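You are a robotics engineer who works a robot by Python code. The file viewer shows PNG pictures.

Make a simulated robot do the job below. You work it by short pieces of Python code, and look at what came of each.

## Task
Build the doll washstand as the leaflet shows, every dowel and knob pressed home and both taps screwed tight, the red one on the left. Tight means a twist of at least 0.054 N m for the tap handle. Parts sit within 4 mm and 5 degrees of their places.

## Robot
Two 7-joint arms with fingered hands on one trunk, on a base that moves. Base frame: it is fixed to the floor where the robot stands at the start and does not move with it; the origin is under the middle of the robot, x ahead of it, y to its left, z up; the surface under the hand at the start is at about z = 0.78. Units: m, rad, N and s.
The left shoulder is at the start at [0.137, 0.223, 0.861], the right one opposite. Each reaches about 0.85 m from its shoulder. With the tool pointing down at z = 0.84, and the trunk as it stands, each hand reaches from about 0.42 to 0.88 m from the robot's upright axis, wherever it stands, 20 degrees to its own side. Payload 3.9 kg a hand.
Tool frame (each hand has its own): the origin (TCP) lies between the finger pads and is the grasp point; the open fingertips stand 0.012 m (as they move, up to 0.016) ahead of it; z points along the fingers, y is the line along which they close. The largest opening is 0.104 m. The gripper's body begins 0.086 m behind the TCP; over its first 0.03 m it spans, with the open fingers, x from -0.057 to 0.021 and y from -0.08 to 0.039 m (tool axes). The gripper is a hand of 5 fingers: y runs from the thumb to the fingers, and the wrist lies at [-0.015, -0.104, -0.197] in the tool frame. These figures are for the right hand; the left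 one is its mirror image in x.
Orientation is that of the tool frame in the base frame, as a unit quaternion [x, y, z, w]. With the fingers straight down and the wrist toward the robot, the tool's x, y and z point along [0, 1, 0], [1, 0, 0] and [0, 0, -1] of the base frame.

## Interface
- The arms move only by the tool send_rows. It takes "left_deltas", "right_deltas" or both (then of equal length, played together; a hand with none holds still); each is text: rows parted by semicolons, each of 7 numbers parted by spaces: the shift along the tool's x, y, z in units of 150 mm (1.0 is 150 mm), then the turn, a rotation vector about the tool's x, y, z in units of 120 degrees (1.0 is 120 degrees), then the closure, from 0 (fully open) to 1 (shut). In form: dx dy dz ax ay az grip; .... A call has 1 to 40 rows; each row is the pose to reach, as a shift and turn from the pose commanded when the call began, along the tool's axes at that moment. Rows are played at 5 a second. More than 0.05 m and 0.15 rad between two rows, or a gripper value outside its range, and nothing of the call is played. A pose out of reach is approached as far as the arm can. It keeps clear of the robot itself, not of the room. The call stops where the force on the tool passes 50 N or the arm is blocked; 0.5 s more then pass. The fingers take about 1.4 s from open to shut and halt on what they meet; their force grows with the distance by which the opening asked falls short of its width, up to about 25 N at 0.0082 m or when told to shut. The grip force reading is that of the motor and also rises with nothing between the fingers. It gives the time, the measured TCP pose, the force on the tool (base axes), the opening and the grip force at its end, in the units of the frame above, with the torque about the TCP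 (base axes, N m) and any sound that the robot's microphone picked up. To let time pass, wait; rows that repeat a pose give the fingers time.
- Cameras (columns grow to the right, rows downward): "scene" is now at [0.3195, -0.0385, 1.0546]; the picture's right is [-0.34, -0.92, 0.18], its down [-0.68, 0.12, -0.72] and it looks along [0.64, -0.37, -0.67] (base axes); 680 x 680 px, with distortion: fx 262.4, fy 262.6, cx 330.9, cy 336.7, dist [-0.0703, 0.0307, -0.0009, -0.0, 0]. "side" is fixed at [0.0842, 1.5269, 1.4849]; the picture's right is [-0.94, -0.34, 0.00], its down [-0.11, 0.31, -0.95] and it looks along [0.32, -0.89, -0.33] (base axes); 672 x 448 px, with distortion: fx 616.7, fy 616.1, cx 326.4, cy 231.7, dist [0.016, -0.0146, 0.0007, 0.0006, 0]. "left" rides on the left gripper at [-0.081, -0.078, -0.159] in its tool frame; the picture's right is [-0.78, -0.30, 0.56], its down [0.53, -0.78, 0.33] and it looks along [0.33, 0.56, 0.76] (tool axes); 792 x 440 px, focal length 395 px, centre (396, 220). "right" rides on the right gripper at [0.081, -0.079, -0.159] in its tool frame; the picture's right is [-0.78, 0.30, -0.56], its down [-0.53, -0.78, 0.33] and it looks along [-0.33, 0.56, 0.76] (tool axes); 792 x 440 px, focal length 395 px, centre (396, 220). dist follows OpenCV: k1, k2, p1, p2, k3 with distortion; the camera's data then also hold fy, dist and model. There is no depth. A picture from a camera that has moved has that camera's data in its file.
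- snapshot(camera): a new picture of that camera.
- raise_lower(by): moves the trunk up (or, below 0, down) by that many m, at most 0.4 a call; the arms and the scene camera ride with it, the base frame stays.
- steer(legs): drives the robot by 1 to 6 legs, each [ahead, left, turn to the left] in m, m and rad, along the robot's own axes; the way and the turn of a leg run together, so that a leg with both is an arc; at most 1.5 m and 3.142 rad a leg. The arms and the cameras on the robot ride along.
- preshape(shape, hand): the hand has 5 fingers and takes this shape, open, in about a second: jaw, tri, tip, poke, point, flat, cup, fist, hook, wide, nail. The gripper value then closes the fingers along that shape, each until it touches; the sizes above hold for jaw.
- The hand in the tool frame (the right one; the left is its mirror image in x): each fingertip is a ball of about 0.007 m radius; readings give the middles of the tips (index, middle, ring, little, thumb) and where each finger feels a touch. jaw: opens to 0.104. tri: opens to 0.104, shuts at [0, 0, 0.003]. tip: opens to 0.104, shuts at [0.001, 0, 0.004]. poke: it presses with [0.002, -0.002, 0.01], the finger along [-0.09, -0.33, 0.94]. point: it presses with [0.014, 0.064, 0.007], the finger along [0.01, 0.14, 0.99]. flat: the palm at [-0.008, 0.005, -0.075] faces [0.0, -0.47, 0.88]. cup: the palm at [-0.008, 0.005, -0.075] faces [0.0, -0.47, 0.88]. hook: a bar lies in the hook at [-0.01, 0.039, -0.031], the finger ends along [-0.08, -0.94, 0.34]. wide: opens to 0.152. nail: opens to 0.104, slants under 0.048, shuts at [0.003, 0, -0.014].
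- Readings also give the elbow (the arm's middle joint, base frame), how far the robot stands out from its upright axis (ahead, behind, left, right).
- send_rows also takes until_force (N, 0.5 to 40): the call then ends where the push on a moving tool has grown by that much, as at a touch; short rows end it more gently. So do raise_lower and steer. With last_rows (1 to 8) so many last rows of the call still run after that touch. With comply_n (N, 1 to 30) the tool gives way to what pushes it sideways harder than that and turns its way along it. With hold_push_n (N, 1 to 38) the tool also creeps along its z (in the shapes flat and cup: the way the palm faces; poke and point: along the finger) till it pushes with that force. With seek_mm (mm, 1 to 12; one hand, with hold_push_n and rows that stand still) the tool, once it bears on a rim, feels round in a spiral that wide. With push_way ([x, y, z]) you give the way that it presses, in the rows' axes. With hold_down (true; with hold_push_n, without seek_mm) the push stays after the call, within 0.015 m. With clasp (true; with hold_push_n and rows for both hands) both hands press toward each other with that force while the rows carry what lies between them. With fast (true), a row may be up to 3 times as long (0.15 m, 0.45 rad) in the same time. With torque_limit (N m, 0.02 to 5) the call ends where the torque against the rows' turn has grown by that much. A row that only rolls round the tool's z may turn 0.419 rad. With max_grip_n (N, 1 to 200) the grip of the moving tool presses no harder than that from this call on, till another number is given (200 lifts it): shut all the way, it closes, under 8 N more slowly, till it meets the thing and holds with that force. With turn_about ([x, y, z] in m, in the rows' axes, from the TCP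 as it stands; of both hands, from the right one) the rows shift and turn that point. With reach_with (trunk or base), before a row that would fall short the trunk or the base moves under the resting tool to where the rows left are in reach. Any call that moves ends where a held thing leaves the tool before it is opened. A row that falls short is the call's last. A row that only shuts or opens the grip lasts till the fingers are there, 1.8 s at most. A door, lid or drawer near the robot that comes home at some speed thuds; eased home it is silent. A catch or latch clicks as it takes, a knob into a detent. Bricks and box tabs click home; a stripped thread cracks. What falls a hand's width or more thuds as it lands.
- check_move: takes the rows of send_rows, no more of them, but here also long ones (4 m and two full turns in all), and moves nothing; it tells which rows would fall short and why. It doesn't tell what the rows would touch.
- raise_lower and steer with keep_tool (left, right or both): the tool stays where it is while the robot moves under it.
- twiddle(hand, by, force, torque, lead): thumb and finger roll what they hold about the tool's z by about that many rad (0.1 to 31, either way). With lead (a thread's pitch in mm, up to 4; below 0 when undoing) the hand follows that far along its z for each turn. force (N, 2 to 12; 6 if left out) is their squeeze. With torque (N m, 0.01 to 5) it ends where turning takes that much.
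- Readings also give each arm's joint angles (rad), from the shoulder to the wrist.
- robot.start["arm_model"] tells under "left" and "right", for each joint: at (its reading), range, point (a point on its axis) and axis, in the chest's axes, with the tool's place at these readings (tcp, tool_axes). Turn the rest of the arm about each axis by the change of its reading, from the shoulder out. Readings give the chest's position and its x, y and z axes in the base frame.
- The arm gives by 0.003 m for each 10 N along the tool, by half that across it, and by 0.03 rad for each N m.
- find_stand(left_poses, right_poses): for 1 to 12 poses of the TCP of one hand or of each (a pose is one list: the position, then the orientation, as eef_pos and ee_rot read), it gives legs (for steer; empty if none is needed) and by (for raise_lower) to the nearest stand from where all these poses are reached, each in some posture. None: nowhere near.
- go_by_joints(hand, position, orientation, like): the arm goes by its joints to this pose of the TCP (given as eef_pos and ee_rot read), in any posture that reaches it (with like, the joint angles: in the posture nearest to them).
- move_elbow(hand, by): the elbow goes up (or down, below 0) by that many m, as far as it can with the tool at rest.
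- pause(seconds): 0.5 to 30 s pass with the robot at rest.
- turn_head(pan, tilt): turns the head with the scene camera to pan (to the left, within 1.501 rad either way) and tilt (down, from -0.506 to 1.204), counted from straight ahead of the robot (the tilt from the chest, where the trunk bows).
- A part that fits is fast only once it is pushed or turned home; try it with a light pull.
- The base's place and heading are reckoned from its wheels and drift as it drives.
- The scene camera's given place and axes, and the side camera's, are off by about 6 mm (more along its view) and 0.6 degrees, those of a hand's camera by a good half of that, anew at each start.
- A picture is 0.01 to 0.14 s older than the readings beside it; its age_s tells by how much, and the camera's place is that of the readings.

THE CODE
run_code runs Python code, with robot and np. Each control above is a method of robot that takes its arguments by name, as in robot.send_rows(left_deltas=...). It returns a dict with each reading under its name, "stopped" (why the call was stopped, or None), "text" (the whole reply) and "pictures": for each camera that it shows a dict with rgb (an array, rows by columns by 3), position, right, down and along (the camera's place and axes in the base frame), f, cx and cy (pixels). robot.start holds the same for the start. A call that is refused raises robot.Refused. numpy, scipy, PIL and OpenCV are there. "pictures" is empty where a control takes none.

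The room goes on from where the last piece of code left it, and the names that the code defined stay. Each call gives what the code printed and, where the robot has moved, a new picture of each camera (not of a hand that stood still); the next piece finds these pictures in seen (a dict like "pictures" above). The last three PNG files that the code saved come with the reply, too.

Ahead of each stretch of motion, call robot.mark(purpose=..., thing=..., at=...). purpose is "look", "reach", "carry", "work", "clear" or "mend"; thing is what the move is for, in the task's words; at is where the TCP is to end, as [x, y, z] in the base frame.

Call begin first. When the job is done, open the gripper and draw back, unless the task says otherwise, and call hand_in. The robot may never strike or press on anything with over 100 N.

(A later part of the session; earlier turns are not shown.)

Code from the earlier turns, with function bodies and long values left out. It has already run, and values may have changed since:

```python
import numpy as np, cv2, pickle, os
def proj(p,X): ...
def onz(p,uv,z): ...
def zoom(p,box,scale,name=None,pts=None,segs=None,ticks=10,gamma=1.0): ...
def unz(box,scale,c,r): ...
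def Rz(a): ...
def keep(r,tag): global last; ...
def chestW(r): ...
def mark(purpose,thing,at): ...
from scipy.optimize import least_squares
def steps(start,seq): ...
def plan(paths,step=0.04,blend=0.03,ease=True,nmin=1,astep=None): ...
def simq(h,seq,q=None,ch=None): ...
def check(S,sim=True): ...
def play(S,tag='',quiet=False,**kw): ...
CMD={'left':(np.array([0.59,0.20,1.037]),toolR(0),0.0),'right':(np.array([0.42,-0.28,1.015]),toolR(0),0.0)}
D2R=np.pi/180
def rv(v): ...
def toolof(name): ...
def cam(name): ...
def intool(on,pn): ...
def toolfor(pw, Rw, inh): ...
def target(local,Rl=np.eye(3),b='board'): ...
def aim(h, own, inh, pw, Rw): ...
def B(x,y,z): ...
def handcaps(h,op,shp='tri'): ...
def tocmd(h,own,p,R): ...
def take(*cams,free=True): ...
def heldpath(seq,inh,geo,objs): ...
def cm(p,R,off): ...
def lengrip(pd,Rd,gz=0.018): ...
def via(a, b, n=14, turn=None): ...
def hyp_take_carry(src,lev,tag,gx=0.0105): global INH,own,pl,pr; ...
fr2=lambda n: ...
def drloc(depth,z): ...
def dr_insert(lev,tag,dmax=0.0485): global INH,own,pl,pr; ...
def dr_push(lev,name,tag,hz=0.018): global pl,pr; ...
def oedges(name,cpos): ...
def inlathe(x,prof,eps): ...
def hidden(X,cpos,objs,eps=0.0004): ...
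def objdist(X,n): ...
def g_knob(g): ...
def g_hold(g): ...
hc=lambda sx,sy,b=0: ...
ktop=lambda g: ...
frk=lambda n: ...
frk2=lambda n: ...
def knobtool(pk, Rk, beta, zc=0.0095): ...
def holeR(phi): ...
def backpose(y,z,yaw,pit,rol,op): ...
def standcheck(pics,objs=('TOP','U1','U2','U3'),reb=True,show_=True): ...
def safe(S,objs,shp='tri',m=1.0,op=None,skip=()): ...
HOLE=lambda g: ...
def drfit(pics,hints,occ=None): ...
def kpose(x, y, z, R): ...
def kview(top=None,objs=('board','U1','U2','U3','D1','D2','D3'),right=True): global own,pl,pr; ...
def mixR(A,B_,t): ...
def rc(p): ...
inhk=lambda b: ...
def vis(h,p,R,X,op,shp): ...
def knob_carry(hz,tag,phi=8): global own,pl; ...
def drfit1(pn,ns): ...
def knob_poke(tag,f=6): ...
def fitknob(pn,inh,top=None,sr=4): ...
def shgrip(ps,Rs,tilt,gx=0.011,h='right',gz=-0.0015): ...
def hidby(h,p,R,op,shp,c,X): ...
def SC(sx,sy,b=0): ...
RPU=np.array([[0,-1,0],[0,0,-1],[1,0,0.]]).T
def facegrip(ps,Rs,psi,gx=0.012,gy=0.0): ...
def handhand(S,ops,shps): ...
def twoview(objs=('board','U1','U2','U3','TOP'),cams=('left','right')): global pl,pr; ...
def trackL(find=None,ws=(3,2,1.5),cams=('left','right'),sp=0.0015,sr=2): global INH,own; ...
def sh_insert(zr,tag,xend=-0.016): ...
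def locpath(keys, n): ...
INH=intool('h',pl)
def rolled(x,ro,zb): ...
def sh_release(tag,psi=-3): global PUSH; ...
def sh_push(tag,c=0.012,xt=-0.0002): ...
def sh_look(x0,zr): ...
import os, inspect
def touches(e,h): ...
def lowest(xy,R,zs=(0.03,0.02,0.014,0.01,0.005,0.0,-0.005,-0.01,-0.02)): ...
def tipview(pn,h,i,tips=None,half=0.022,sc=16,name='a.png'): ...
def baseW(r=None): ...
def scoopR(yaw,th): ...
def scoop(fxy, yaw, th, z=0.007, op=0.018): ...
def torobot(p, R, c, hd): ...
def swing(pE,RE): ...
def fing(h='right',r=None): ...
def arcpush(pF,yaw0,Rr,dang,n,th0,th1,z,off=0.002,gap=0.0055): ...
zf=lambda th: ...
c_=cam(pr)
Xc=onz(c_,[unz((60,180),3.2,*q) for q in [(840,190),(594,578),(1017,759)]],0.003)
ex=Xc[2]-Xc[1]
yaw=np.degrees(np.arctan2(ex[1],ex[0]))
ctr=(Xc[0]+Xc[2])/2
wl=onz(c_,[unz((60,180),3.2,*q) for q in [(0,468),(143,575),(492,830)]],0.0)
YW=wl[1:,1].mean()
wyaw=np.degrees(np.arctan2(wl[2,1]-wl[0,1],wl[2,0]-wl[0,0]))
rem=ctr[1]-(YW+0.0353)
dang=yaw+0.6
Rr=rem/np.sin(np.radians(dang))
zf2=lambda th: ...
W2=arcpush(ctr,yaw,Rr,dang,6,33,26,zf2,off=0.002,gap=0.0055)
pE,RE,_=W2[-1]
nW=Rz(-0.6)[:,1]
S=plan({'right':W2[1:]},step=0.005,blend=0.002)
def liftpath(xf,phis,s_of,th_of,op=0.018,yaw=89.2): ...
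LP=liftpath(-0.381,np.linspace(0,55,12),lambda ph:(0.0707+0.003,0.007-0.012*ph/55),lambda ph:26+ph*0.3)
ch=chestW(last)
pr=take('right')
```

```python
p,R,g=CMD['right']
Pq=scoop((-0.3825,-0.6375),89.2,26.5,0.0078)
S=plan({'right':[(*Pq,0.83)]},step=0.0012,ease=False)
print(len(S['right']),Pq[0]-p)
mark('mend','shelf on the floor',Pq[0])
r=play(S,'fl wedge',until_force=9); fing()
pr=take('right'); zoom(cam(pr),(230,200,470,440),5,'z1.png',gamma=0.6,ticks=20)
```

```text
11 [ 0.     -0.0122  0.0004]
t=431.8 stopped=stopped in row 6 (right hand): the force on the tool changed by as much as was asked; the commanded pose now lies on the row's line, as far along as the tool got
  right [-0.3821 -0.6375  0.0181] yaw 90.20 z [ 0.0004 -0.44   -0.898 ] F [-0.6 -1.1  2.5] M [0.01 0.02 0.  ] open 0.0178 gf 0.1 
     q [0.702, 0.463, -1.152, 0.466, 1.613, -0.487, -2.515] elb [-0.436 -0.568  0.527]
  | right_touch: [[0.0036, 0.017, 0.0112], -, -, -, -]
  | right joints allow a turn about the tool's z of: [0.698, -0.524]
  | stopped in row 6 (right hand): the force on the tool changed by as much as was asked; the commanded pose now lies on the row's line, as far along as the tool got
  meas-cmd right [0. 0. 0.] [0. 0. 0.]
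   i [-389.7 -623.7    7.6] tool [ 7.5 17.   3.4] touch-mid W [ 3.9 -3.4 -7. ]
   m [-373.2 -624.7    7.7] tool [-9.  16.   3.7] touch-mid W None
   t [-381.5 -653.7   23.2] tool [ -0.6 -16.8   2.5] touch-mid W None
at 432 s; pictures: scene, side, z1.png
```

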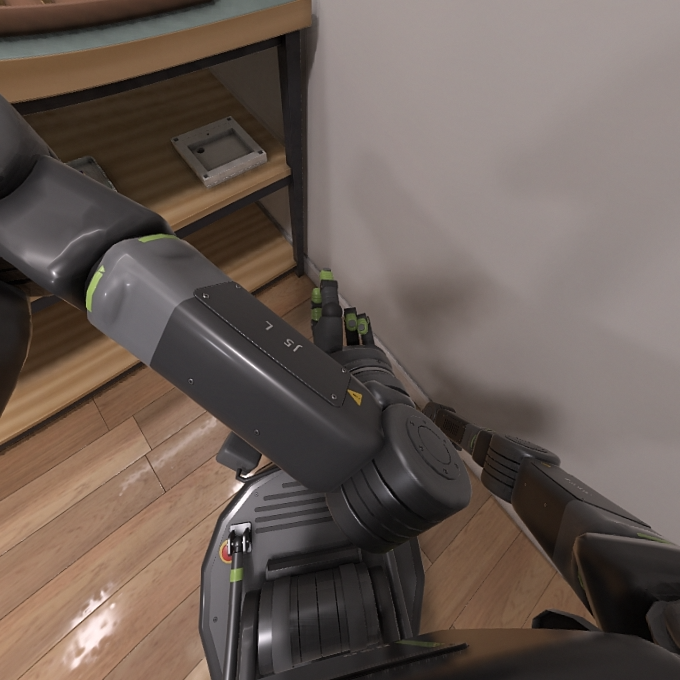

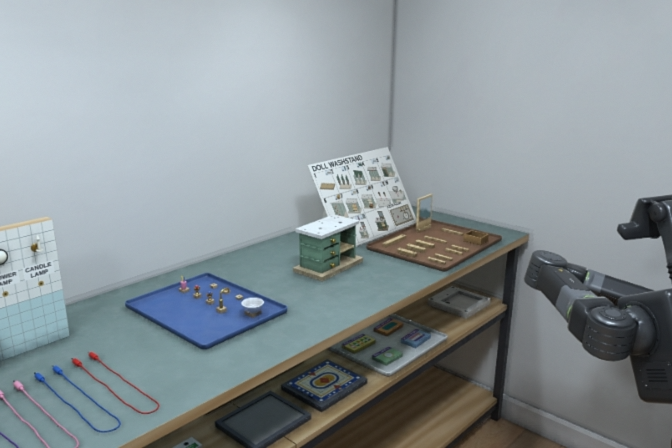

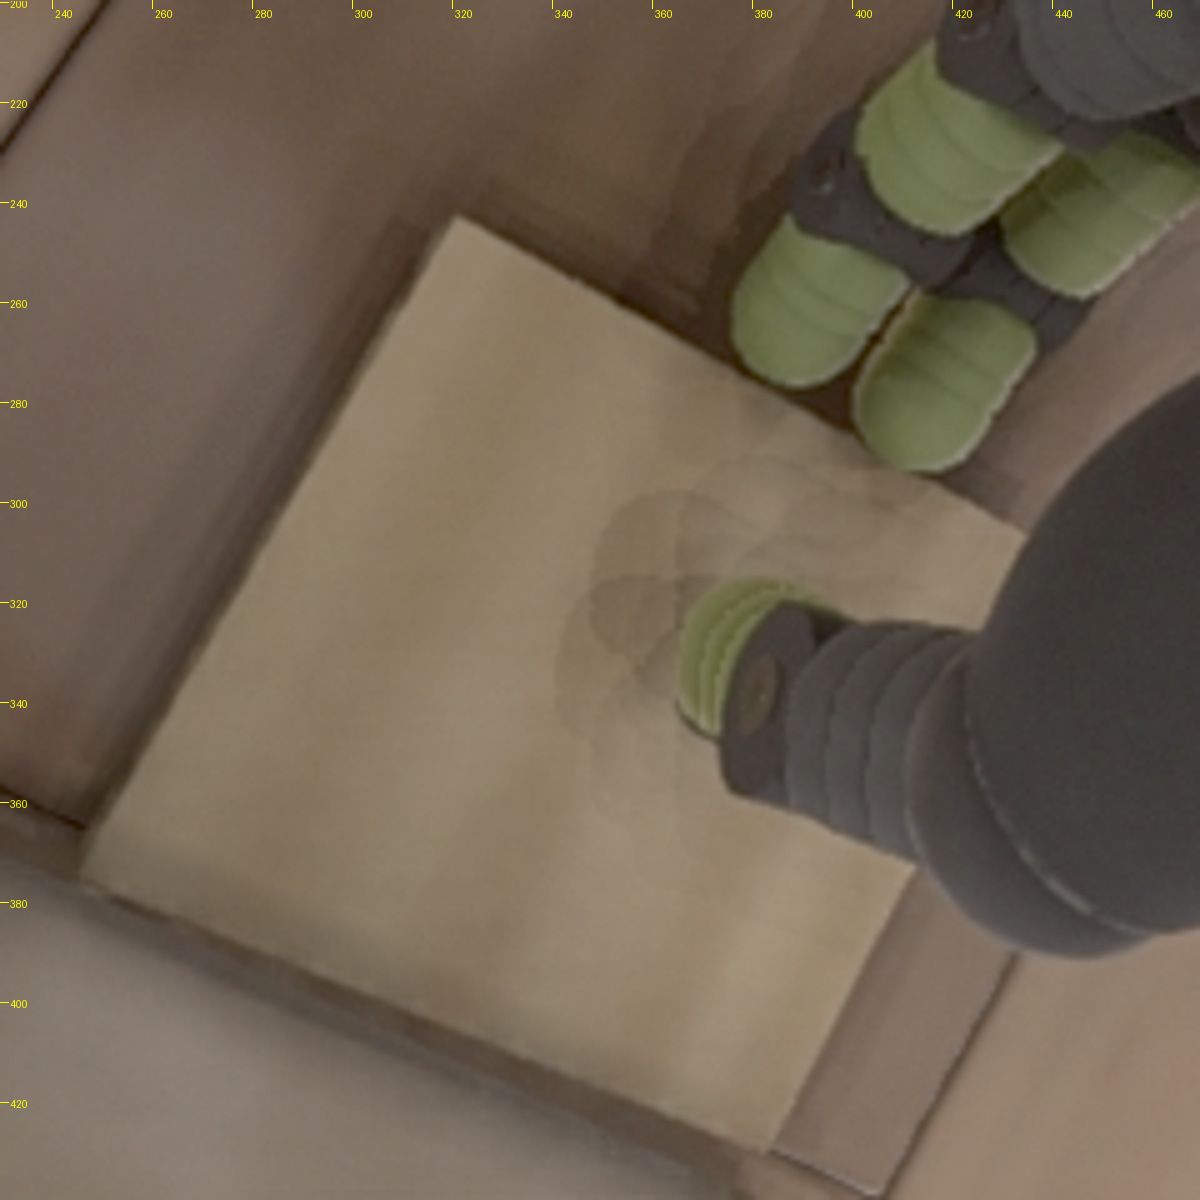

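```python
p,R,g=CMD['right']
Pa=scoop((-0.3815,-0.6245),85,26,0.0093); Pq=scoop((-0.3815,-0.640),85,26,0.0091)
mark('mend','shelf on the floor',Pq[0])
r=play(plan({'right':[(*Pa,0.83)]},step=0.01,ease=False),'fl ease'); fing()
S=plan({'right':[(*Pq,0.83)]},step=0.0013,ease=False)
r=play(S,'fl wedge2',until_force=6); fing()
pr=take('right'); zoom(cam(pr),(230,200,470,440),5,'z1.png',gamma=0.6,ticks=20)
```

```text
t=432.9 stopped=None
  right [-0.3838 -0.6366  0.0195] yaw 84.63 z [-0.0422 -0.4425 -0.8958] F [-1.4 -0.8  1.2] M [0.03 0.04 0.03] open 0.0166 gf 0.0 
     q [0.693, 0.476, -1.147, 0.496, 1.606, -0.466, -2.409] elb [-0.438 -0.57   0.533]
  | right_touch: [[0.0051, 0.019, 0.0117], -, -, -, -]
  | right joints allow a turn about the tool's z of: [0.873, -0.524]
  meas-cmd right [-1.2  0.6 -0.1] [-0.39  0.06 -0.39]
   i [-391.4 -623.     8.3] tool [ 8.9 16.5  4.3] touch-mid W [ 3.7 -1.4 -7.7]
   m [-373.6 -624.8    9.1] tool [-9.  16.   3.7] touch-mid W None
   t [-384.7 -652.8   24.7] tool [ -0.6 -16.8   2.5] touch-mid W None
t=435.6 stopped=stopped in row 11 (right hand): the force on the tool changed by as much as was asked; the commanded pose now lies on the row's line, as far along as the tool got
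  right [-0.3827 -0.6436  0.0182] yaw 84.98 z [-0.0375 -0.4386 -0.8979] F [-0.5  3.8 -0.3] M [0.03 0.02 0.06] open 0.0177 gf 0.0 
     q [0.702, 0.461, -1.107, 0.443, 1.637, -0.492, -2.492] elb [-0.434 -0.569  0.531]
  | right_touch: [-, [-0.0116, 0.0148, 0.011], -, -, -]
  | right joints allow a turn about the tool's z of: [0.873, -0.349]
  | stopped in row 11 (right hand): the force on the tool changed by as much as was asked; the commanded pose now lies on the row's line, as far along as the tool got
  meas-cmd right [0. 0. 0.] [0. 0. 0.]
   i [-389.3 -631.     7.6] tool [ 7.6 15.4  4.2] touch-mid W None
   m [-371.9 -631.3    6.7] tool [-9.7 16.9  4.5] touch-mid W [ 1.5 -4.9 -4.9]
   t [-383.6 -659.8   23.4] tool [ -0.6 -16.8   2.5] touch-mid W None
at 436 s; pictures: scene, right, side, z1.png
```

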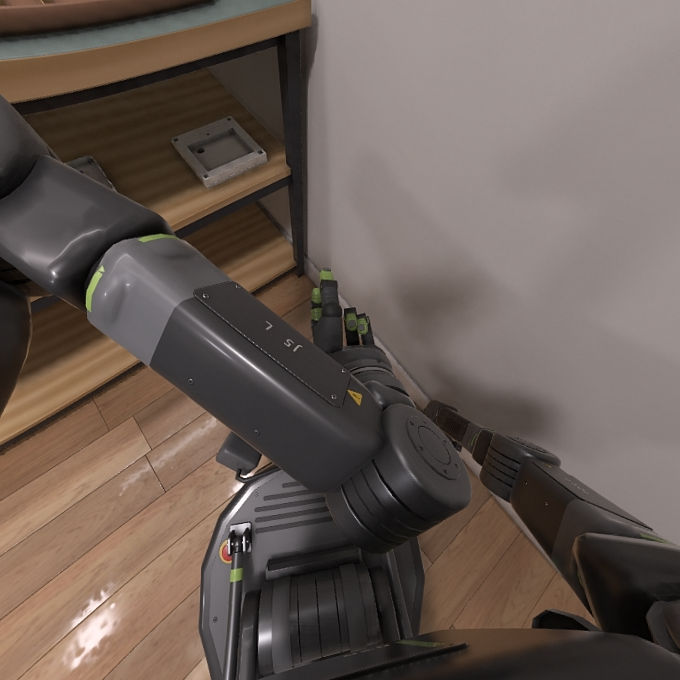

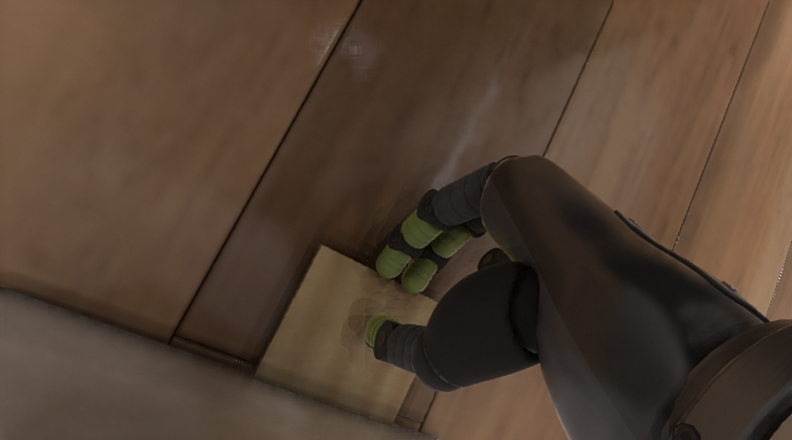

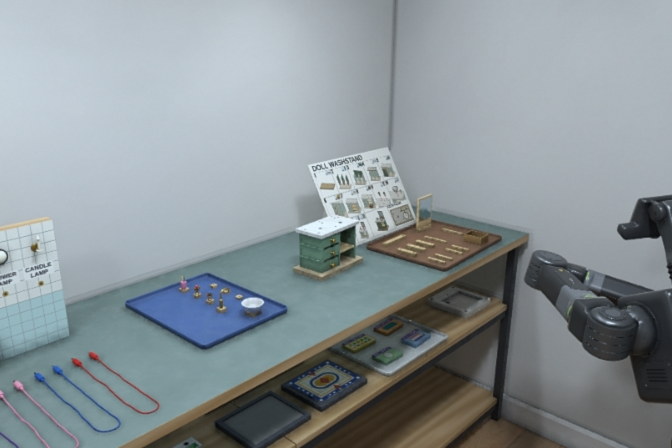

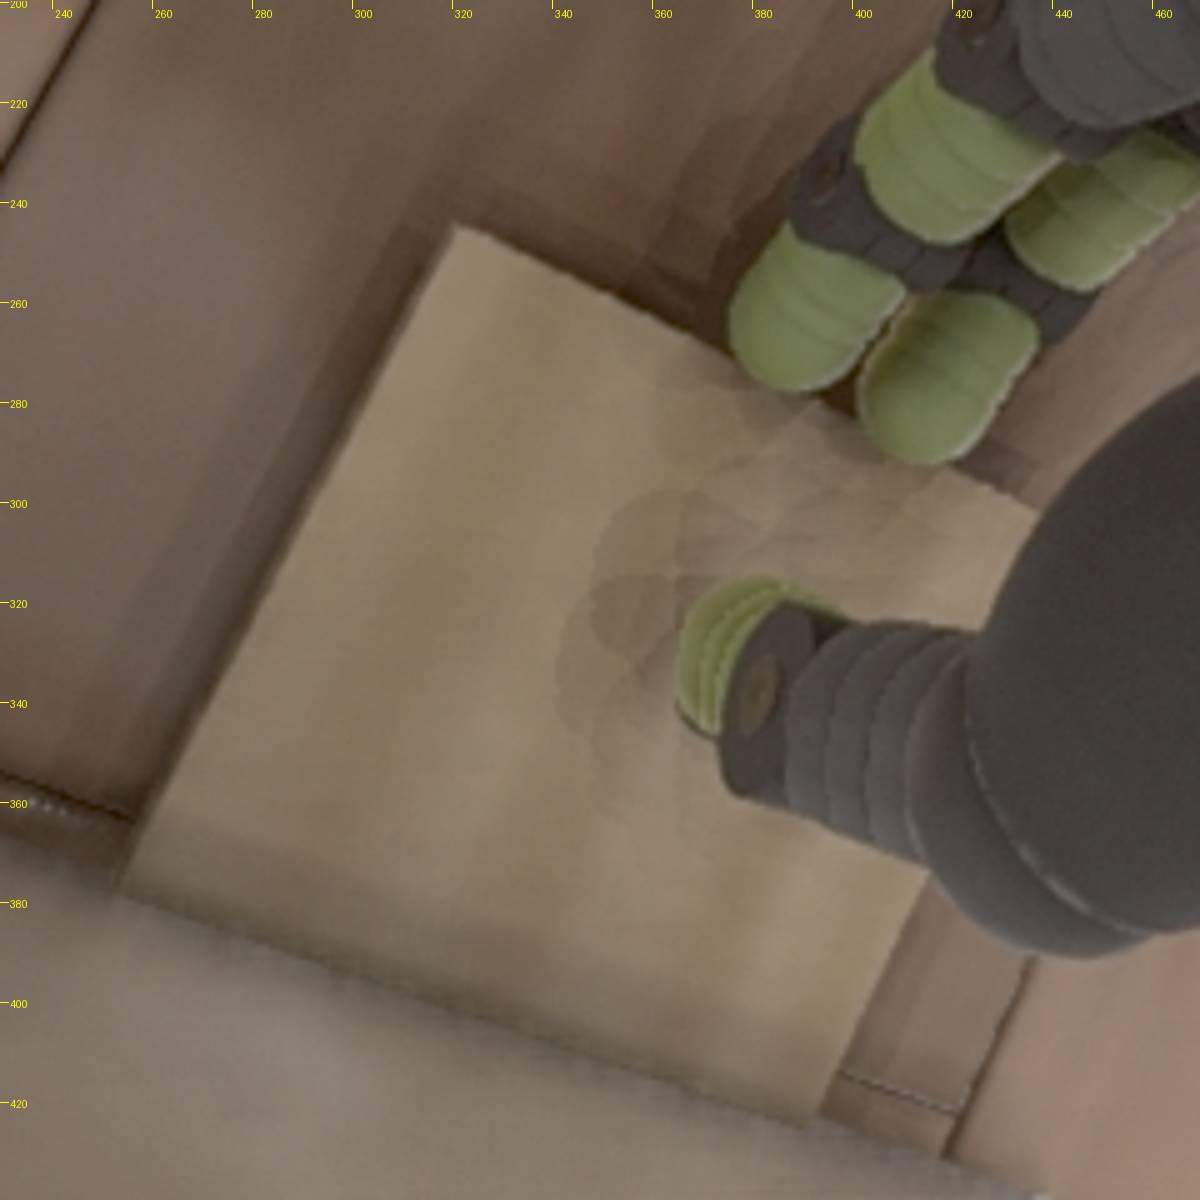

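```python
p0,R0,_=CMD['right']; T=np.array([-0.0100,0.0150,0.0112]); C0=p0+R0@T
nW=Rz(-0.8)[:,1]; PIV=C0-nW*0.0707+np.array([0,0,0.0022]); print(C0,PIV)
def ss(x,a,b): t=np.clip((x-a)/(b-a),0,1); return t*t*(3-2*t)
def pframe(ph):
    a=np.radians(ph); return nW*np.cos(a)+np.array([0,0,np.sin(a)]),-nW*np.sin(a)+np.array([0,0,np.cos(a)])
def flip(ph,th,rho,psi,pre,off=-0.0022,T=T,g=0.83):
    u,w=pframe(ph); R=rv(w*psi*D2R)@rv(u*rho*D2R)@scoopR(89.2,th)
    return PIV+u*(0.0707-pre)+w*off-R@T,R,g
seq=[flip(0,26,0,-4.2,0.0009)]
for ph in np.linspace(0,38,20)[1:]:
    seq.append(flip(ph,26+18*ss(ph,1,30),-28*ss(ph,4,26),-4.2+25*ss(ph,20,39),0.0014))
S={'right':seq}; print(steps(CMD['right'],seq), check(S))
P_,rr,nm=handcaps('right',0.018,'tri')
for k,((p,R,g),(q,e,el,wr)) in enumerate(zip(seq,simq('right',seq))):
    Xw=P_@R.T+p; j=np.argmin(Xw[:,2]-rr); j2=np.argmin(Xw[:,1]-rr); ph=np.linspace(0,38,20)[k]; u,w=pframe(ph); bi=p+R@np.array([0.008,0.0156,0.004])-PIV
    print(k,np.round(p*1000),np.round(q,2),'elb %.3f'%el[1],'low %s %.1f'%(nm[j],(Xw[j,2]-rr[j])*1000),'wall %s %.0f'%(nm[j2],(Xw[j2,1]-rr[j2]-YW)*1000),'index s,off',np.round([(bi@u-0.0707)*1000,(bi@w+0.004)*1000],1))
```

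```text
[-0.372  -0.636   0.0016] [-0.373  -0.7067  0.0038]
right 20 rows; sim err 0.0002 margin 0.30 elbow zmin 0.53 q end [ 0.56  0.61 -1.51  0.59  1.01  0.56 -1.52] elb [-0.5  -0.58  0.55]
every row is in reach
(np.float64(0.002518151072016883), 0.07263640194226609) True
0 [-383. -645.   18.] [ 0.72  0.41 -1.06  0.33  1.69 -0.51 -2.61] elb -0.561 low i1 0.4 wall wrist 15 index s,off [4.1 8. ]
1 [-383. -645.   21.] [ 0.71  0.43 -1.09  0.39  1.66 -0.51 -2.55] elb -0.566 low m1 2.8 wall wrist 15 index s,off [3.8 7.9]
2 [-383. -645.   23.] [ 0.71  0.46 -1.13  0.45  1.62 -0.49 -2.46] elb -0.572 low m1 5.2 wall wrist 17 index s,off [4.1 7.7]
3 [-383. -645.   26.] [ 0.69  0.5  -1.16  0.52  1.58 -0.46 -2.37] elb -0.577 low i1 7.5 wall wrist 20 index s,off [4.4 7.3]
4 [-383. -645.   28.] [ 0.67  0.53 -1.18  0.59  1.54 -0.4  -2.3 ] elb -0.582 low i1 9.3 wall wrist 26 index s,off [4.7 6.4]
5 [-384. -644.   30.] [ 0.65  0.56 -1.19  0.66  1.51 -0.33 -2.25] elb -0.585 low i1 10.8 wall wrist 33 index s,off [5.  5.3]
6 [-385. -644.   32.] [ 0.62  0.58 -1.19  0.71  1.48 -0.25 -2.2 ] elb -0.586 low i1 12.1 wall thumb2 39 index s,off [5.4 3.9]
7 [-386. -643.   34.] [ 0.58  0.6  -1.18  0.74  1.46 -0.16 -2.16] elb -0.585 low i1 13.3 wall thumb2 40 index s,off [5.7 2.3]
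8 [-387. -643.   36.] [ 0.55  0.6  -1.17  0.76  1.43 -0.07 -2.13] elb -0.581 low i1 14.4 wall thumb 42 index s,off [5.9 0.7]
9 [-388. -643.   37.] [ 0.5   0.6  -1.11  0.77  1.4  -0.   -2.12] elb -0.573 low i1 15.6 wall thumb 43 index s,off [ 6.2 -0.8]
10 [-388. -642.   39.] [ 0.45  0.58 -1.03  0.78  1.39  0.05 -2.15] elb -0.564 low i1 17.0 wall thumb 44 index s,off [ 6.4 -2.3]
11 [-389. -642.   41.] [ 0.43  0.58 -1.02  0.78  1.39  0.11 -2.14] elb -0.560 low i1 18.4 wall thumb 44 index s,off [ 6.3 -3.5]
12 [-389. -643.   42.] [ 0.44  0.58 -1.08  0.77  1.36  0.18 -2.07] elb -0.562 low i1 20.0 wall thumb 44 index s,off [ 5.8 -4.4]
13 [-390. -644.   44.] [ 0.46  0.59 -1.14  0.76  1.31  0.23 -1.99] elb -0.565 low i1 21.8 wall thumb 42 index s,off [ 5.  -4.9]
14 [-390. -646.   46.] [ 0.48  0.6  -1.22  0.75  1.25  0.28 -1.91] elb -0.570 low i1 23.5 wall thumb 41 index s,off [ 4.  -5.2]
15 [-390. -647.   48.] [ 0.51  0.61 -1.31  0.72  1.18  0.35 -1.79] elb -0.575 low i1 25.2 wall thumb 38 index s,off [ 2.9 -5.4]
16 [-390. -649.   49.] [ 0.53  0.62 -1.4   0.68  1.11  0.42 -1.68] elb -0.579 low i1 26.8 wall thumb 36 index s,off [ 1.8 -5.6]
17 [-391. -651.   51.] [ 0.55  0.61 -1.46  0.64  1.06  0.48 -1.6 ] elb -0.579 low i1 28.4 wall thumb 34 index s,off [ 0.8 -5.8]
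18 [-391. -653.   52.] [ 0.56  0.61 -1.5   0.6   1.02  0.53 -1.55] elb -0.579 low i1 30.1 wall thumb 32 index s,off [ 0.1 -6.1]
19 [-391. -654.   54.] [ 0.56  0.61 -1.51  0.59  1.01  0.56 -1.52] elb -0.579 low i1 31.9 wall thumb 31 index s,off [-0.3 -6.3]
at 436 s; pictures: scene, side
```

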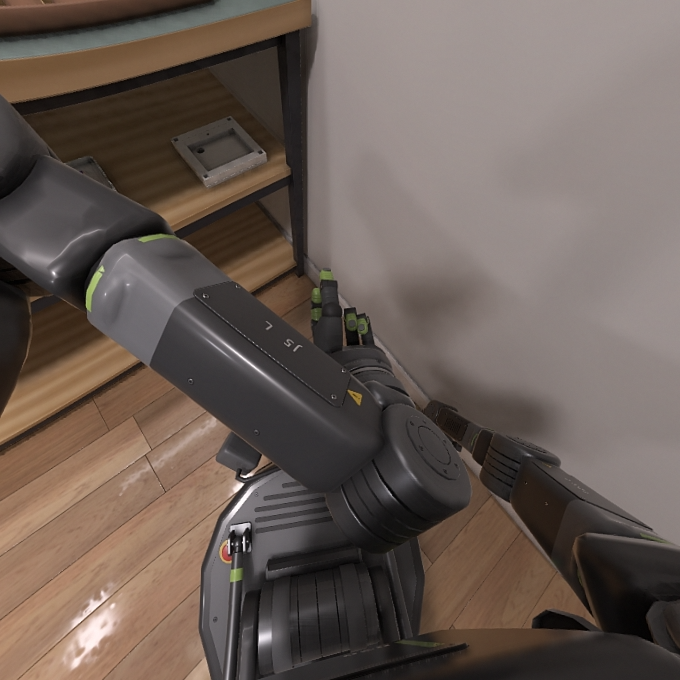

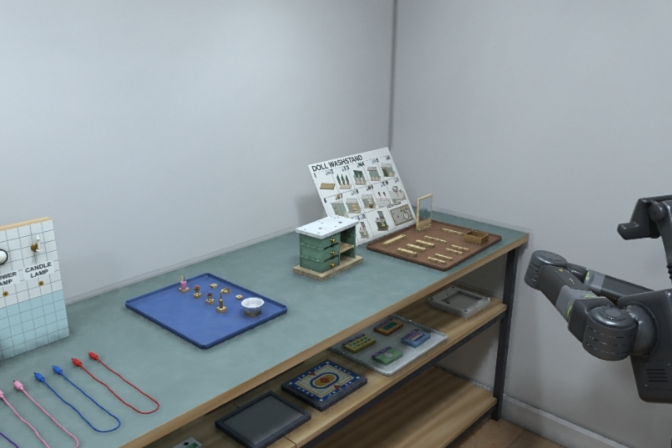

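```python
PH=np.linspace(0,40,21)
seq=[flip(0,26,0,-7,0.0007)]
for ph in PH[1:]:
    seq.append(flip(ph,26+18*ss(ph,1,30),-28*ss(ph,5,26),-7-6*ss(ph,0,6)+35*ss(ph,19,42),0.0012+0.0008*ss(ph,30,40)))
S={'right':seq}; print(steps(CMD['right'],seq))
if check(S):
    mark('mend','shelf on the floor',seq[-1][0])
    r=play(S,'fl flip',until_force=20); fing()
    pr=take('right'); zoom(cam(pr),(200,160,520,440),4,'z1.png',gamma=0.6,ticks=20)
```

```text
(np.float64(0.0026834202001215068), 0.0708348605731897)
right 21 rows; sim err 0.0001 margin 0.30 elbow zmin 0.53 q end [ 0.38  0.55 -0.86  0.6   0.2   0.46 -1.21] elb [-0.53 -0.55  0.54]
every row is in reach
t=440.2 stopped=None
  right [-0.391  -0.6573  0.0573] yaw 61.41 z [ 0.3906 -0.6508 -0.6511] F [1.4 0.1 0.2] M [ 0.02 -0.   -0.02] open 0.0177 gf 0.0 
     q [0.344, 0.564, -0.787, 0.658, 0.145, 0.421, -1.206] elb [-0.535 -0.548  0.543]
  | right joints allow a turn about the tool's z of: [0.175, -2.094]
  meas-cmd right [ 0.  -1.1  1.9] [-0.46  0.17 -0.42]
   i [-389.3 -647.8   42.5] tool [ 7.6 15.4  4.2] touch-mid W None
   m [-375.9 -648.4   51.2] tool [-8.4 16.1  4.1] touch-mid W None
   t [-396.5 -671.6   64.6] tool [ -0.6 -16.8   2.5] touch-mid W None
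at 440 s; pictures: scene, right, side, z1.png
```

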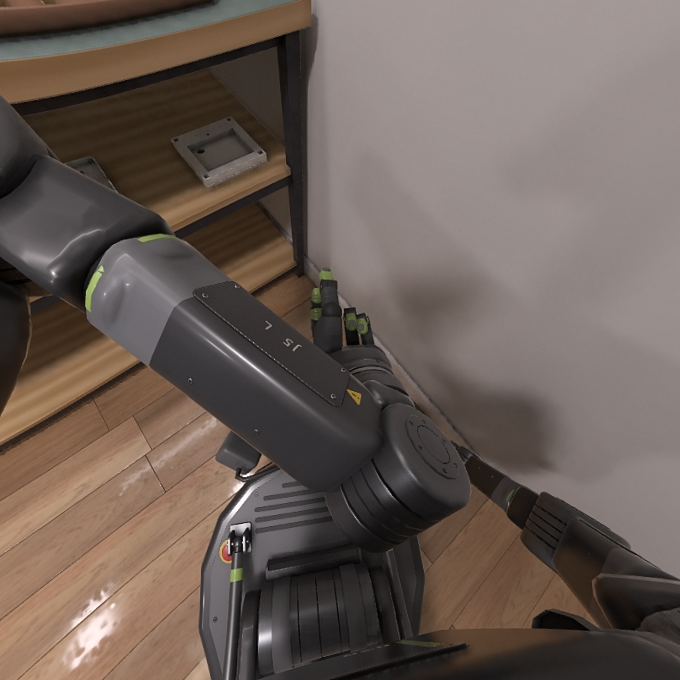

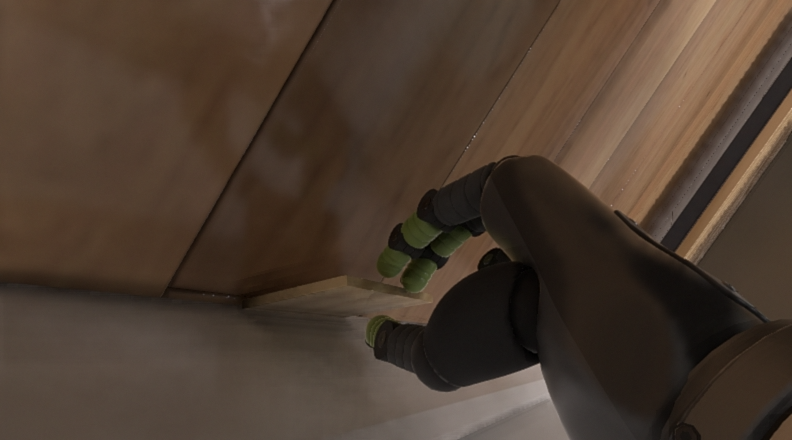

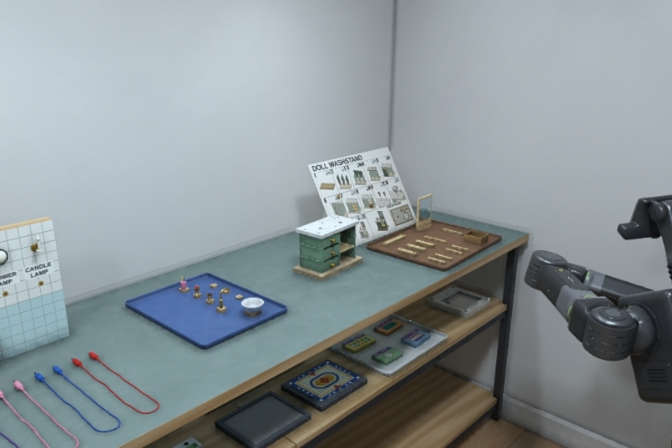

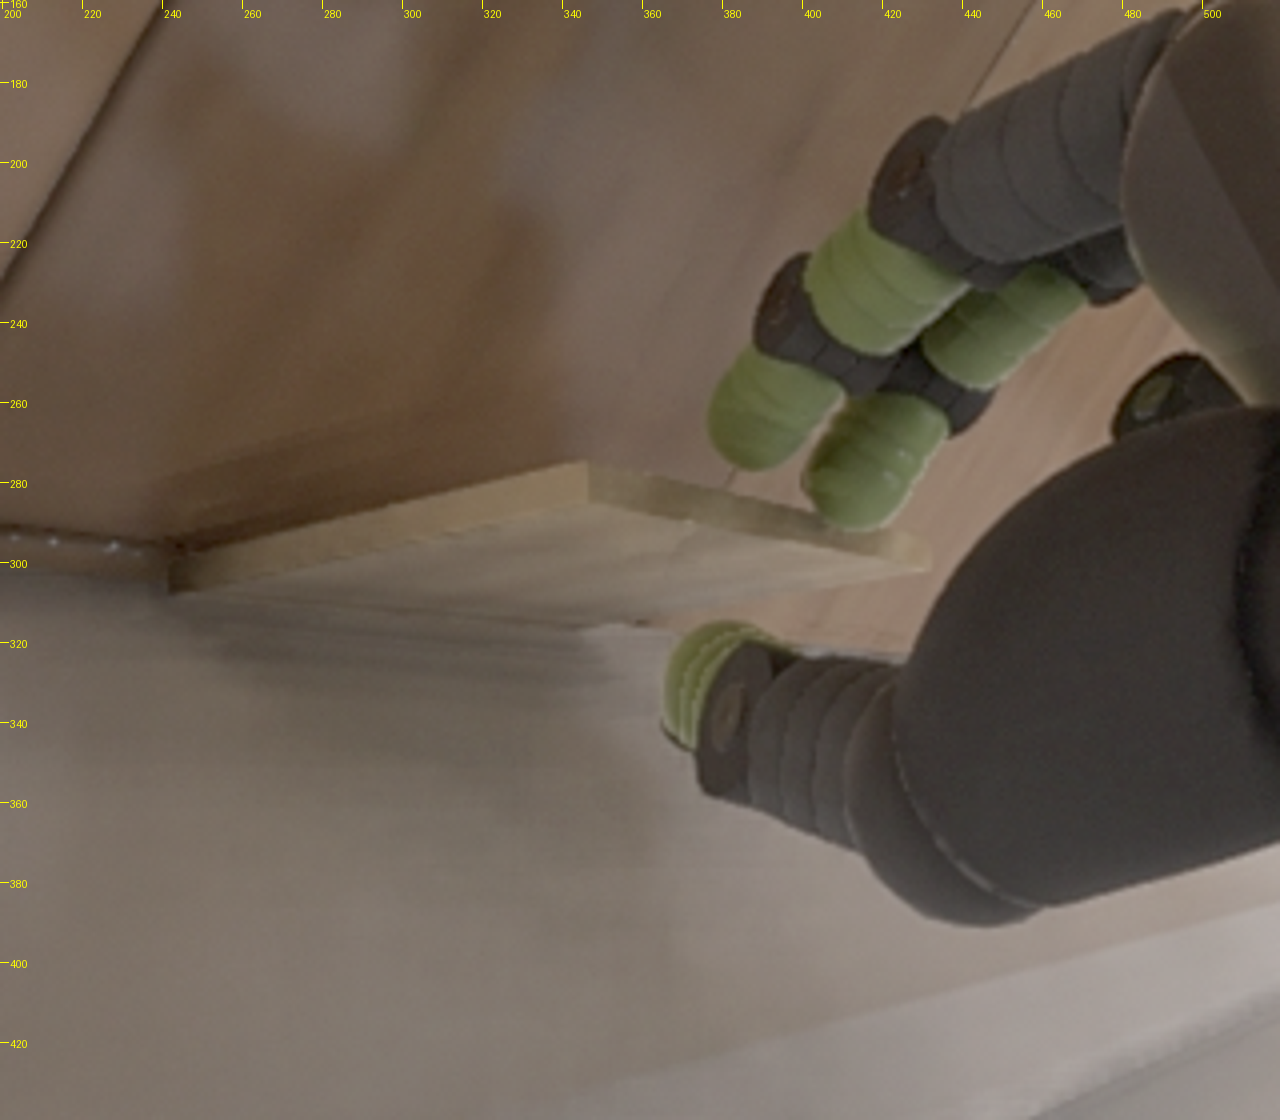

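```python
def plateat(ph,xc,piv=None):
    piv=PIV if piv is None else piv
    u,w=pframe(ph); e=np.cross(u,w); o=piv+e*((xc-piv[0])/e[0])
    return o+u*0.03534,np.c_[e,u,w]
c_=cam(pr); box=(200,160); 
obs=[((-1,1,-1),(586,461)),((-1,1,0),(588,499)),((-1,-1,0),(170,592)),((-1,-1,-1),(170,553)),((1,1,0),(931,571)),((1,1,-1),(931,540))]
L=np.array([[a*0.04005,b*0.03534,c*0.004] for (a,b,c),_ in obs]); U=np.array([unz(box,4,*q) for _,q in obs])
def res(v):
    p,R=plateat(v[0],v[1],PIV+np.array([0,v[2],v[3]])); R=Rz(v[4])@R
    return np.r_[(proj(c_,L@R.T+p)-U).ravel(),v[2]/0.001,v[3]/0.001,v[4]/0.5]
o=least_squares(res,[45,-0.383,0,0,0],x_scale=[1,1e-3,1e-3,1e-3,1]); print(o.x,np.round(o.fun,1))
v=o.x; pP,RP=plateat(v[0],v[1],PIV+np.array([0,v[2],v[3]])); RP=Rz(v[4])@RP
p,R=toolof(pr); f=np.array(last['right_fingertips'])
for i,nm_ in ((0,'i'),(1,'m'),(4,'t')): print(nm_,np.round((RP.T@(p+R@f[i]-pP)-[0,0.03534,-0.004])*1000,1))
print('nail m',np.round((RP.T@(p+R@T-pP)-[0,0.03534,-0.004])*1000,1)); print((RP.T@R).round(2))
```

```text
[45.9291 -0.3861 -0.0015 -0.0023  0.1796] [ 0.8  0.2  0.5 -0.1 -1.4 -0.9 -0.8  1.1  1.3 -0.7  0.7  0.3 -1.5 -2.3  0.4]
i [ -4.2   0.  -11.3]
m [ 9.2  6.  -4.9]
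t [-11.1  -0.8  21.3]
nail m [12.9 -0.1 -3.2]
[[-0.82  0.4   0.4 ]
 [-0.36  0.17 -0.92]
 [-0.44 -0.9   0.01]]
at 440 s; pictures: none, as the robot has not moved
```

```python
import dis
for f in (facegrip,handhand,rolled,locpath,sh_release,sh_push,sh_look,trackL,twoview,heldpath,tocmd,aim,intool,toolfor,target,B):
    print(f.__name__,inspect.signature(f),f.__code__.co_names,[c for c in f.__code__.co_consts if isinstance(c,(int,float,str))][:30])
print(RPU.round(3)); print(INH)
pg,Rg=facegrip(np.zeros(3),np.eye(3),-24,0.014); print(pg,Rg.round(3))
print(os.listdir('.')[:80])
```

```text
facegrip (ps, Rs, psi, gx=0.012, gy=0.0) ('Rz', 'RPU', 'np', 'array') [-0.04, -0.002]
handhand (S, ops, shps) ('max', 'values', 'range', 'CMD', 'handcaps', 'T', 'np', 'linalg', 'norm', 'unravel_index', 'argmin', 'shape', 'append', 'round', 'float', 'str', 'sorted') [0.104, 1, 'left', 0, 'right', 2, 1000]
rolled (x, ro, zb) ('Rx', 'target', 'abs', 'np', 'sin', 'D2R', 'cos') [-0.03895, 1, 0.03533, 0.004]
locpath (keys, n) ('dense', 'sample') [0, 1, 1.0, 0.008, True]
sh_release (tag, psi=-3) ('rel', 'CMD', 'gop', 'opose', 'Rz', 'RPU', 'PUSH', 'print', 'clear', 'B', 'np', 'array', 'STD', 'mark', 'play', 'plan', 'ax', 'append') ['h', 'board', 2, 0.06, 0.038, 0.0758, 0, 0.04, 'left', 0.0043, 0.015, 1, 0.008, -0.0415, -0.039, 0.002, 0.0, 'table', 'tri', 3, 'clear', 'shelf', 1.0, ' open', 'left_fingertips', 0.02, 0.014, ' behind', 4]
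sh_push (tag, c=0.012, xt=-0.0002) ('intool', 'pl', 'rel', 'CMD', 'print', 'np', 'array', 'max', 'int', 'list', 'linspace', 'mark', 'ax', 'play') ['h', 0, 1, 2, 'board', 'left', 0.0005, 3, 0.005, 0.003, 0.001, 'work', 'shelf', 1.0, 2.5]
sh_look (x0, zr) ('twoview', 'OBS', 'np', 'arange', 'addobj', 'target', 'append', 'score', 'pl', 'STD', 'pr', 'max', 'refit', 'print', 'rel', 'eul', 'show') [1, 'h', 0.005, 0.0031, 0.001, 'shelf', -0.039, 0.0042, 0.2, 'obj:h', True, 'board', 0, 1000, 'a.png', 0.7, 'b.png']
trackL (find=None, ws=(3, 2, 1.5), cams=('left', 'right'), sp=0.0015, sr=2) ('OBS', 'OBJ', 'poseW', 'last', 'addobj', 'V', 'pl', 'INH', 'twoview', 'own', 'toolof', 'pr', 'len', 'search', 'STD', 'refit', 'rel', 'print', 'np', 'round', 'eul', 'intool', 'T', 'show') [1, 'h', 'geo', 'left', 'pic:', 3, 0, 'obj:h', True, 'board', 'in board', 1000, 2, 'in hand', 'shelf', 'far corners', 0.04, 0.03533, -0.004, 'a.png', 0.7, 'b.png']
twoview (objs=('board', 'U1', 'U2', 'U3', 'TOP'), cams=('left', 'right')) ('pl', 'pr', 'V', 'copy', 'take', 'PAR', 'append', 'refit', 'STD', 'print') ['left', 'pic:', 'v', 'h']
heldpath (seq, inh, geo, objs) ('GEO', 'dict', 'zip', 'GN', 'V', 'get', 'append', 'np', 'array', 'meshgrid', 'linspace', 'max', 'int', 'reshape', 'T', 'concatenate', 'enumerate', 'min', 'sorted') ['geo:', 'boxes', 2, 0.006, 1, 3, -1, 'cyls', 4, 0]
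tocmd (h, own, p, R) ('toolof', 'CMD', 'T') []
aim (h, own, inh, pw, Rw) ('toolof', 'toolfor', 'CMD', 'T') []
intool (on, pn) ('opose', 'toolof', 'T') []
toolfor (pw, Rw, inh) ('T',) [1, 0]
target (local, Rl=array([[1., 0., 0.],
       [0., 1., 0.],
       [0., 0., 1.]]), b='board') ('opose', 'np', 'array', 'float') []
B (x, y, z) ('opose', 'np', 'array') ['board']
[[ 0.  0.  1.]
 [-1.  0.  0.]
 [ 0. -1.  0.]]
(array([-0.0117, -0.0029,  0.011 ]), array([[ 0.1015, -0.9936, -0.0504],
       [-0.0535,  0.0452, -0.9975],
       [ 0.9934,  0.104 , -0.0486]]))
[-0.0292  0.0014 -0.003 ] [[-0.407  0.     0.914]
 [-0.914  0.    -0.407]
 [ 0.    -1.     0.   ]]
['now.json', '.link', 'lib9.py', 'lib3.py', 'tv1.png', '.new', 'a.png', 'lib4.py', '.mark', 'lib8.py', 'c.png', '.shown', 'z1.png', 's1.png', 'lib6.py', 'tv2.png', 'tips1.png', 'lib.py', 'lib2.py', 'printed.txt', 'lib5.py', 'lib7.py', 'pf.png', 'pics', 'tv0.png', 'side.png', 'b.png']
at 440 s; pictures: none, as the robot has not moved
```

```python
def hh(pL,RL,opL,pR,RR,opR):
    A,ra,na=handcaps('left',opL,'tri'); B_,rb,nb=handcaps('right',opR,'tri')
    A=A@RL.T+pL; B_=B_@RR.T+pR; D=np.linalg.norm(A[:,None]-B_[None],axis=2)-ra[:,None]-rb[None]; i,j=np.unravel_index(D.argmin(),D.shape); return round(D[i,j]*1000,1),str(na[i]),str(nb[j])
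pg,Rg=facegrip(np.zeros(3),np.eye(3),-24,0.014)
for nm_,RR in (('same thumbs',np.array([[1,0,0],[0,0,-1],[0,1,0.]]).T),('opposite',np.array([[-1,0,0],[0,0,1],[0,1,0.]]).T)):
    for e in (-0.012,-0.005,0.005,0.012,0.02):
        pR=np.array([e,-0.0213,-0.002])-RR@[0,0,0.0035]
        print(nm_,e,hh(pg,Rg,0.028,pR,RR,0.002),hh(pg,Rg,0.002,pR,RR,0.025))
```

```text
same thumbs -0.012 (np.float64(5.6), 'm1', 'm1') (np.float64(3.3), 'm1', 'm1')
same thumbs -0.005 (np.float64(9.3), 'm1', 'm1') (np.float64(7.4), 'm1', 'm1')
same thumbs 0.005 (np.float64(16.6), 'm1', 'm1') (np.float64(15.1), 'm1', 'm1')
same thumbs 0.012 (np.float64(22.4), 'm1', 'm1') (np.float64(21.2), 'm1', 'm1')
same thumbs 0.02 (np.float64(29.5), 'm1', 'm1') (np.float64(28.6), 'm1', 'm1')
opposite -0.012 (np.float64(10.0), 'thumb', 'i1') (np.float64(8.9), 'm1', 'thumb')
opposite -0.005 (np.float64(12.7), 'thumb', 'i1') (np.float64(12.5), 'thumb', 'i1')
opposite 0.005 (np.float64(18.8), 'thumb', 'i1') (np.float64(18.6), 'thumb', 'i1')
opposite 0.012 (np.float64(24.0), 'thumb', 'i1') (np.float64(23.9), 'thumb', 'i1')
opposite 0.02 (np.float64(30.6), 'thumb', 'i1') (np.float64(30.5), 'thumb', 'i1')
at 440 s; pictures: none, as the robot has not moved
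```

```python
p0,R0,_=CMD['right']; pm,Rm=toolof(pr)
fI=np.array([0.008,0.0156,0.0041]); fM=np.array([-0.009,0.016,0.004])
e_,u_,w_=RP.T; E0=pP+RP@np.array([0,0.03534,-0.004])
I0=p0+R0@fI; print('cmd-meas',np.round((p0-pm)*1000,1),'I0',np.round(RP.T@(I0-E0)*1000,1))
pf,Rf=plateat(49,v[1],PIV+np.array([0,v[2]/2,v[3]/2])); RF_=scoopR(89.3,41)
pFin=pf+Rf@np.array([0.003,0.03534-0.0145,-0.002])-RF_@np.array([0,0,0.0035]); I2=pFin+RF_@fI
R1=rv(u_*31*D2R)@R0; I1=I0-u_*0.003+w_*0.003
seq=[]
for t in np.linspace(0,1,7)[1:]:
    R=mixR(R0,R1,t); seq.append((I0-u_*0.003*ss(t,0.4,1)+w_*0.003*t-R@fI,R,0.83))
for t in np.linspace(0,1,7)[1:]:
    R=mixR(R1,RF_,t); tt=1-(1-t)**1.4; seq.append((I1+(I2-I1)*tt-R@fI,R,0.83))
S={'right':seq}; print(steps(CMD['right'],seq)); ok=check(S)
for k,((p,R,g),(q,e,el,wr)) in enumerate(zip(seq,simq('right',seq))):
    Xw=P_@R.T+p; j2=np.argmin(Xw[:,1]-rr)
    print(k,np.round(q,2),'elb %.3f'%el[1],'wall %s %.0f'%(nm[j2],(Xw[j2,1]-rr[j2]-YW)*1000),'i',np.round(RP.T@(p+R@fI-E0)*1000,1),'m',np.round(RP.T@(p+R@fM-E0)*1000,1))
```

```text
cmd-meas [ 0.2  1.1 -1. ] I0 [ -4.3   0.1 -13.1]
(np.float64(0.002370955425577018), 0.09217953898836026)
right 12 rows; sim err 0.0001 margin 0.32 elbow zmin 0.55 q end [ 1.02  0.54 -2.24  0.81  0.46 -0.19 -0.43] elb [-0.39 -0.63  0.57]
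every row is in reach
0 [ 0.39  0.59 -0.89  0.67  0.1   0.37 -1.15] elb -0.559 wall thumb 28 i [ -4.3   0.1 -12.6] m [10.4  6.5 -6.9]
1 [ 0.42  0.63 -0.99  0.73  0.06  0.29 -1.08] elb -0.573 wall thumb2 27 i [ -4.3   0.1 -12.1] m [10.8  6.5 -7.7]
2 [ 0.48  0.67 -1.12  0.77  0.03  0.22 -1.01] elb -0.589 wall thumb2 26 i [ -4.3  -0.1 -11.6] m [11.2  6.3 -8.6]
3 [ 0.57  0.7  -1.3   0.8   0.01  0.16 -0.91] elb -0.605 wall thumb2 25 i [ -4.3  -1.1 -11.1] m [11.4  5.2 -9.6]
4 [ 0.67  0.72 -1.5   0.81 -0.01  0.12 -0.81] elb -0.620 wall thumb2 23 i [ -4.3  -2.3 -10.6] m [ 11.5   4.  -10.5]
5 [ 0.79  0.71 -1.73  0.83 -0.    0.09 -0.71] elb -0.632 wall cam 16 i [ -4.3  -2.9 -10.1] m [ 11.4   3.5 -11.4]
6 [ 0.82  0.7  -1.8   0.84  0.03  0.03 -0.64] elb -0.633 wall thumb2 22 i [ -4.5  -5.1 -10.2] m [ 11.6   0.2 -11.3]
7 [ 0.86  0.68 -1.88  0.84  0.08 -0.03 -0.58] elb -0.634 wall thumb2 21 i [ -4.6  -7.2 -10.2] m [ 11.8  -2.9 -11.3]
8 [ 0.91  0.65 -1.97  0.84  0.15 -0.08 -0.53] elb -0.634 wall thumb2 21 i [ -4.7  -9.1 -10.3] m [ 12.   -5.8 -11.2]
9 [ 0.95  0.62 -2.06  0.84  0.24 -0.13 -0.48] elb -0.633 wall thumb 20 i [ -4.8 -10.7 -10.3] m [ 12.   -8.5 -11.1]
10 [ 0.99  0.58 -2.15  0.82  0.34 -0.16 -0.45] elb -0.631 wall thumb 19 i [ -4.9 -12.1 -10.3] m [ 12.1 -10.9 -10.9]
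11 [ 1.02  0.54 -2.24  0.81  0.46 -0.19 -0.43] elb -0.628 wall thumb 19 i [ -4.9 -12.9 -10.3] m [ 12.1 -12.8 -10.7]
at 440 s; pictures: scene, side
```

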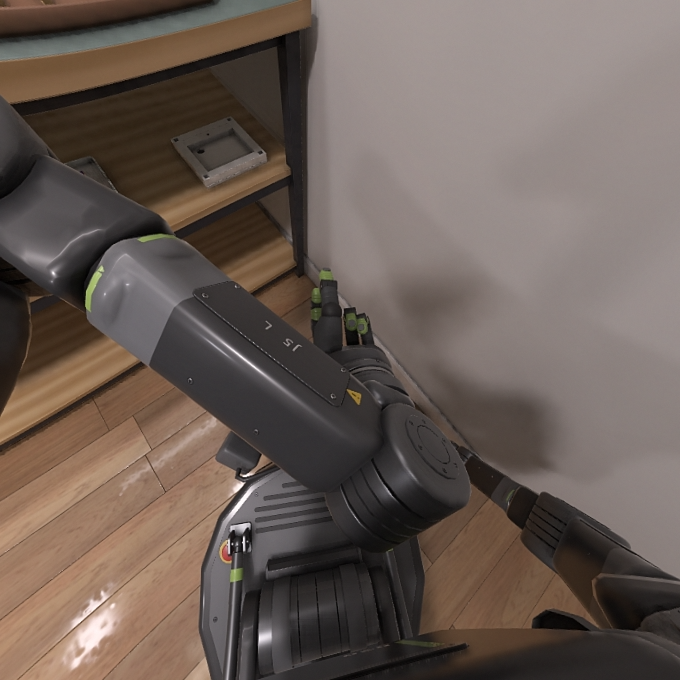

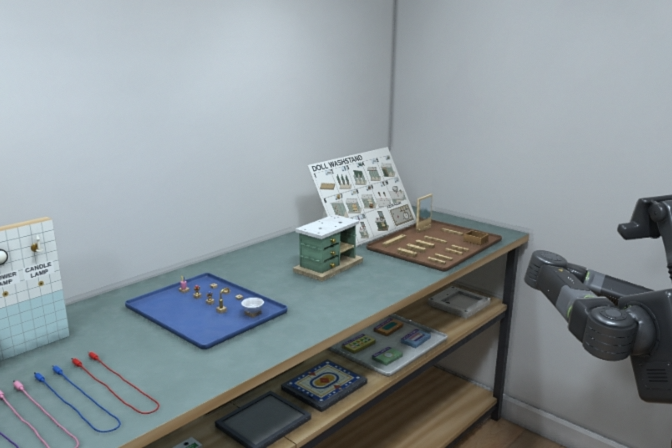

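```python
mark('mend','shelf on the floor',seq[-1][0])
r=play(S,'fl under',until_force=8); fing()
pr=take('right'); zoom(cam(pr),(200,160,520,440),4,'z1.png',gamma=0.6,ticks=20)
```

```text
t=443.1 stopped=None
  right [-0.3828 -0.6693  0.0476] yaw 88.71 z [-0.0118 -0.6616 -0.7498] F [-0.9 -0.1 -0.4] M [ 0.02 -0.02  0.03] open 0.0178 gf 0.1 
     q [1.002, 0.585, -2.136, 0.852, 0.461, -0.237, -0.518] elb [-0.407 -0.63   0.567]
  | right joints allow a turn about the tool's z of: [0.349, -0.175]
  meas-cmd right [-0.3 -2.7  1.3] [-0.43 -0.12 -0.47]
   i [-390.2 -660.4   34.2] tool [ 7.6 15.4  4.2] touch-mid W None
   m [-374.2 -660.1   33.9] tool [-8.4 16.1  4.1] touch-mid W None
   t [-382.5 -683.6   56.8] tool [ -0.6 -16.8   2.5] touch-mid W None
at 443 s; pictures: scene, right, side, z1.png
```

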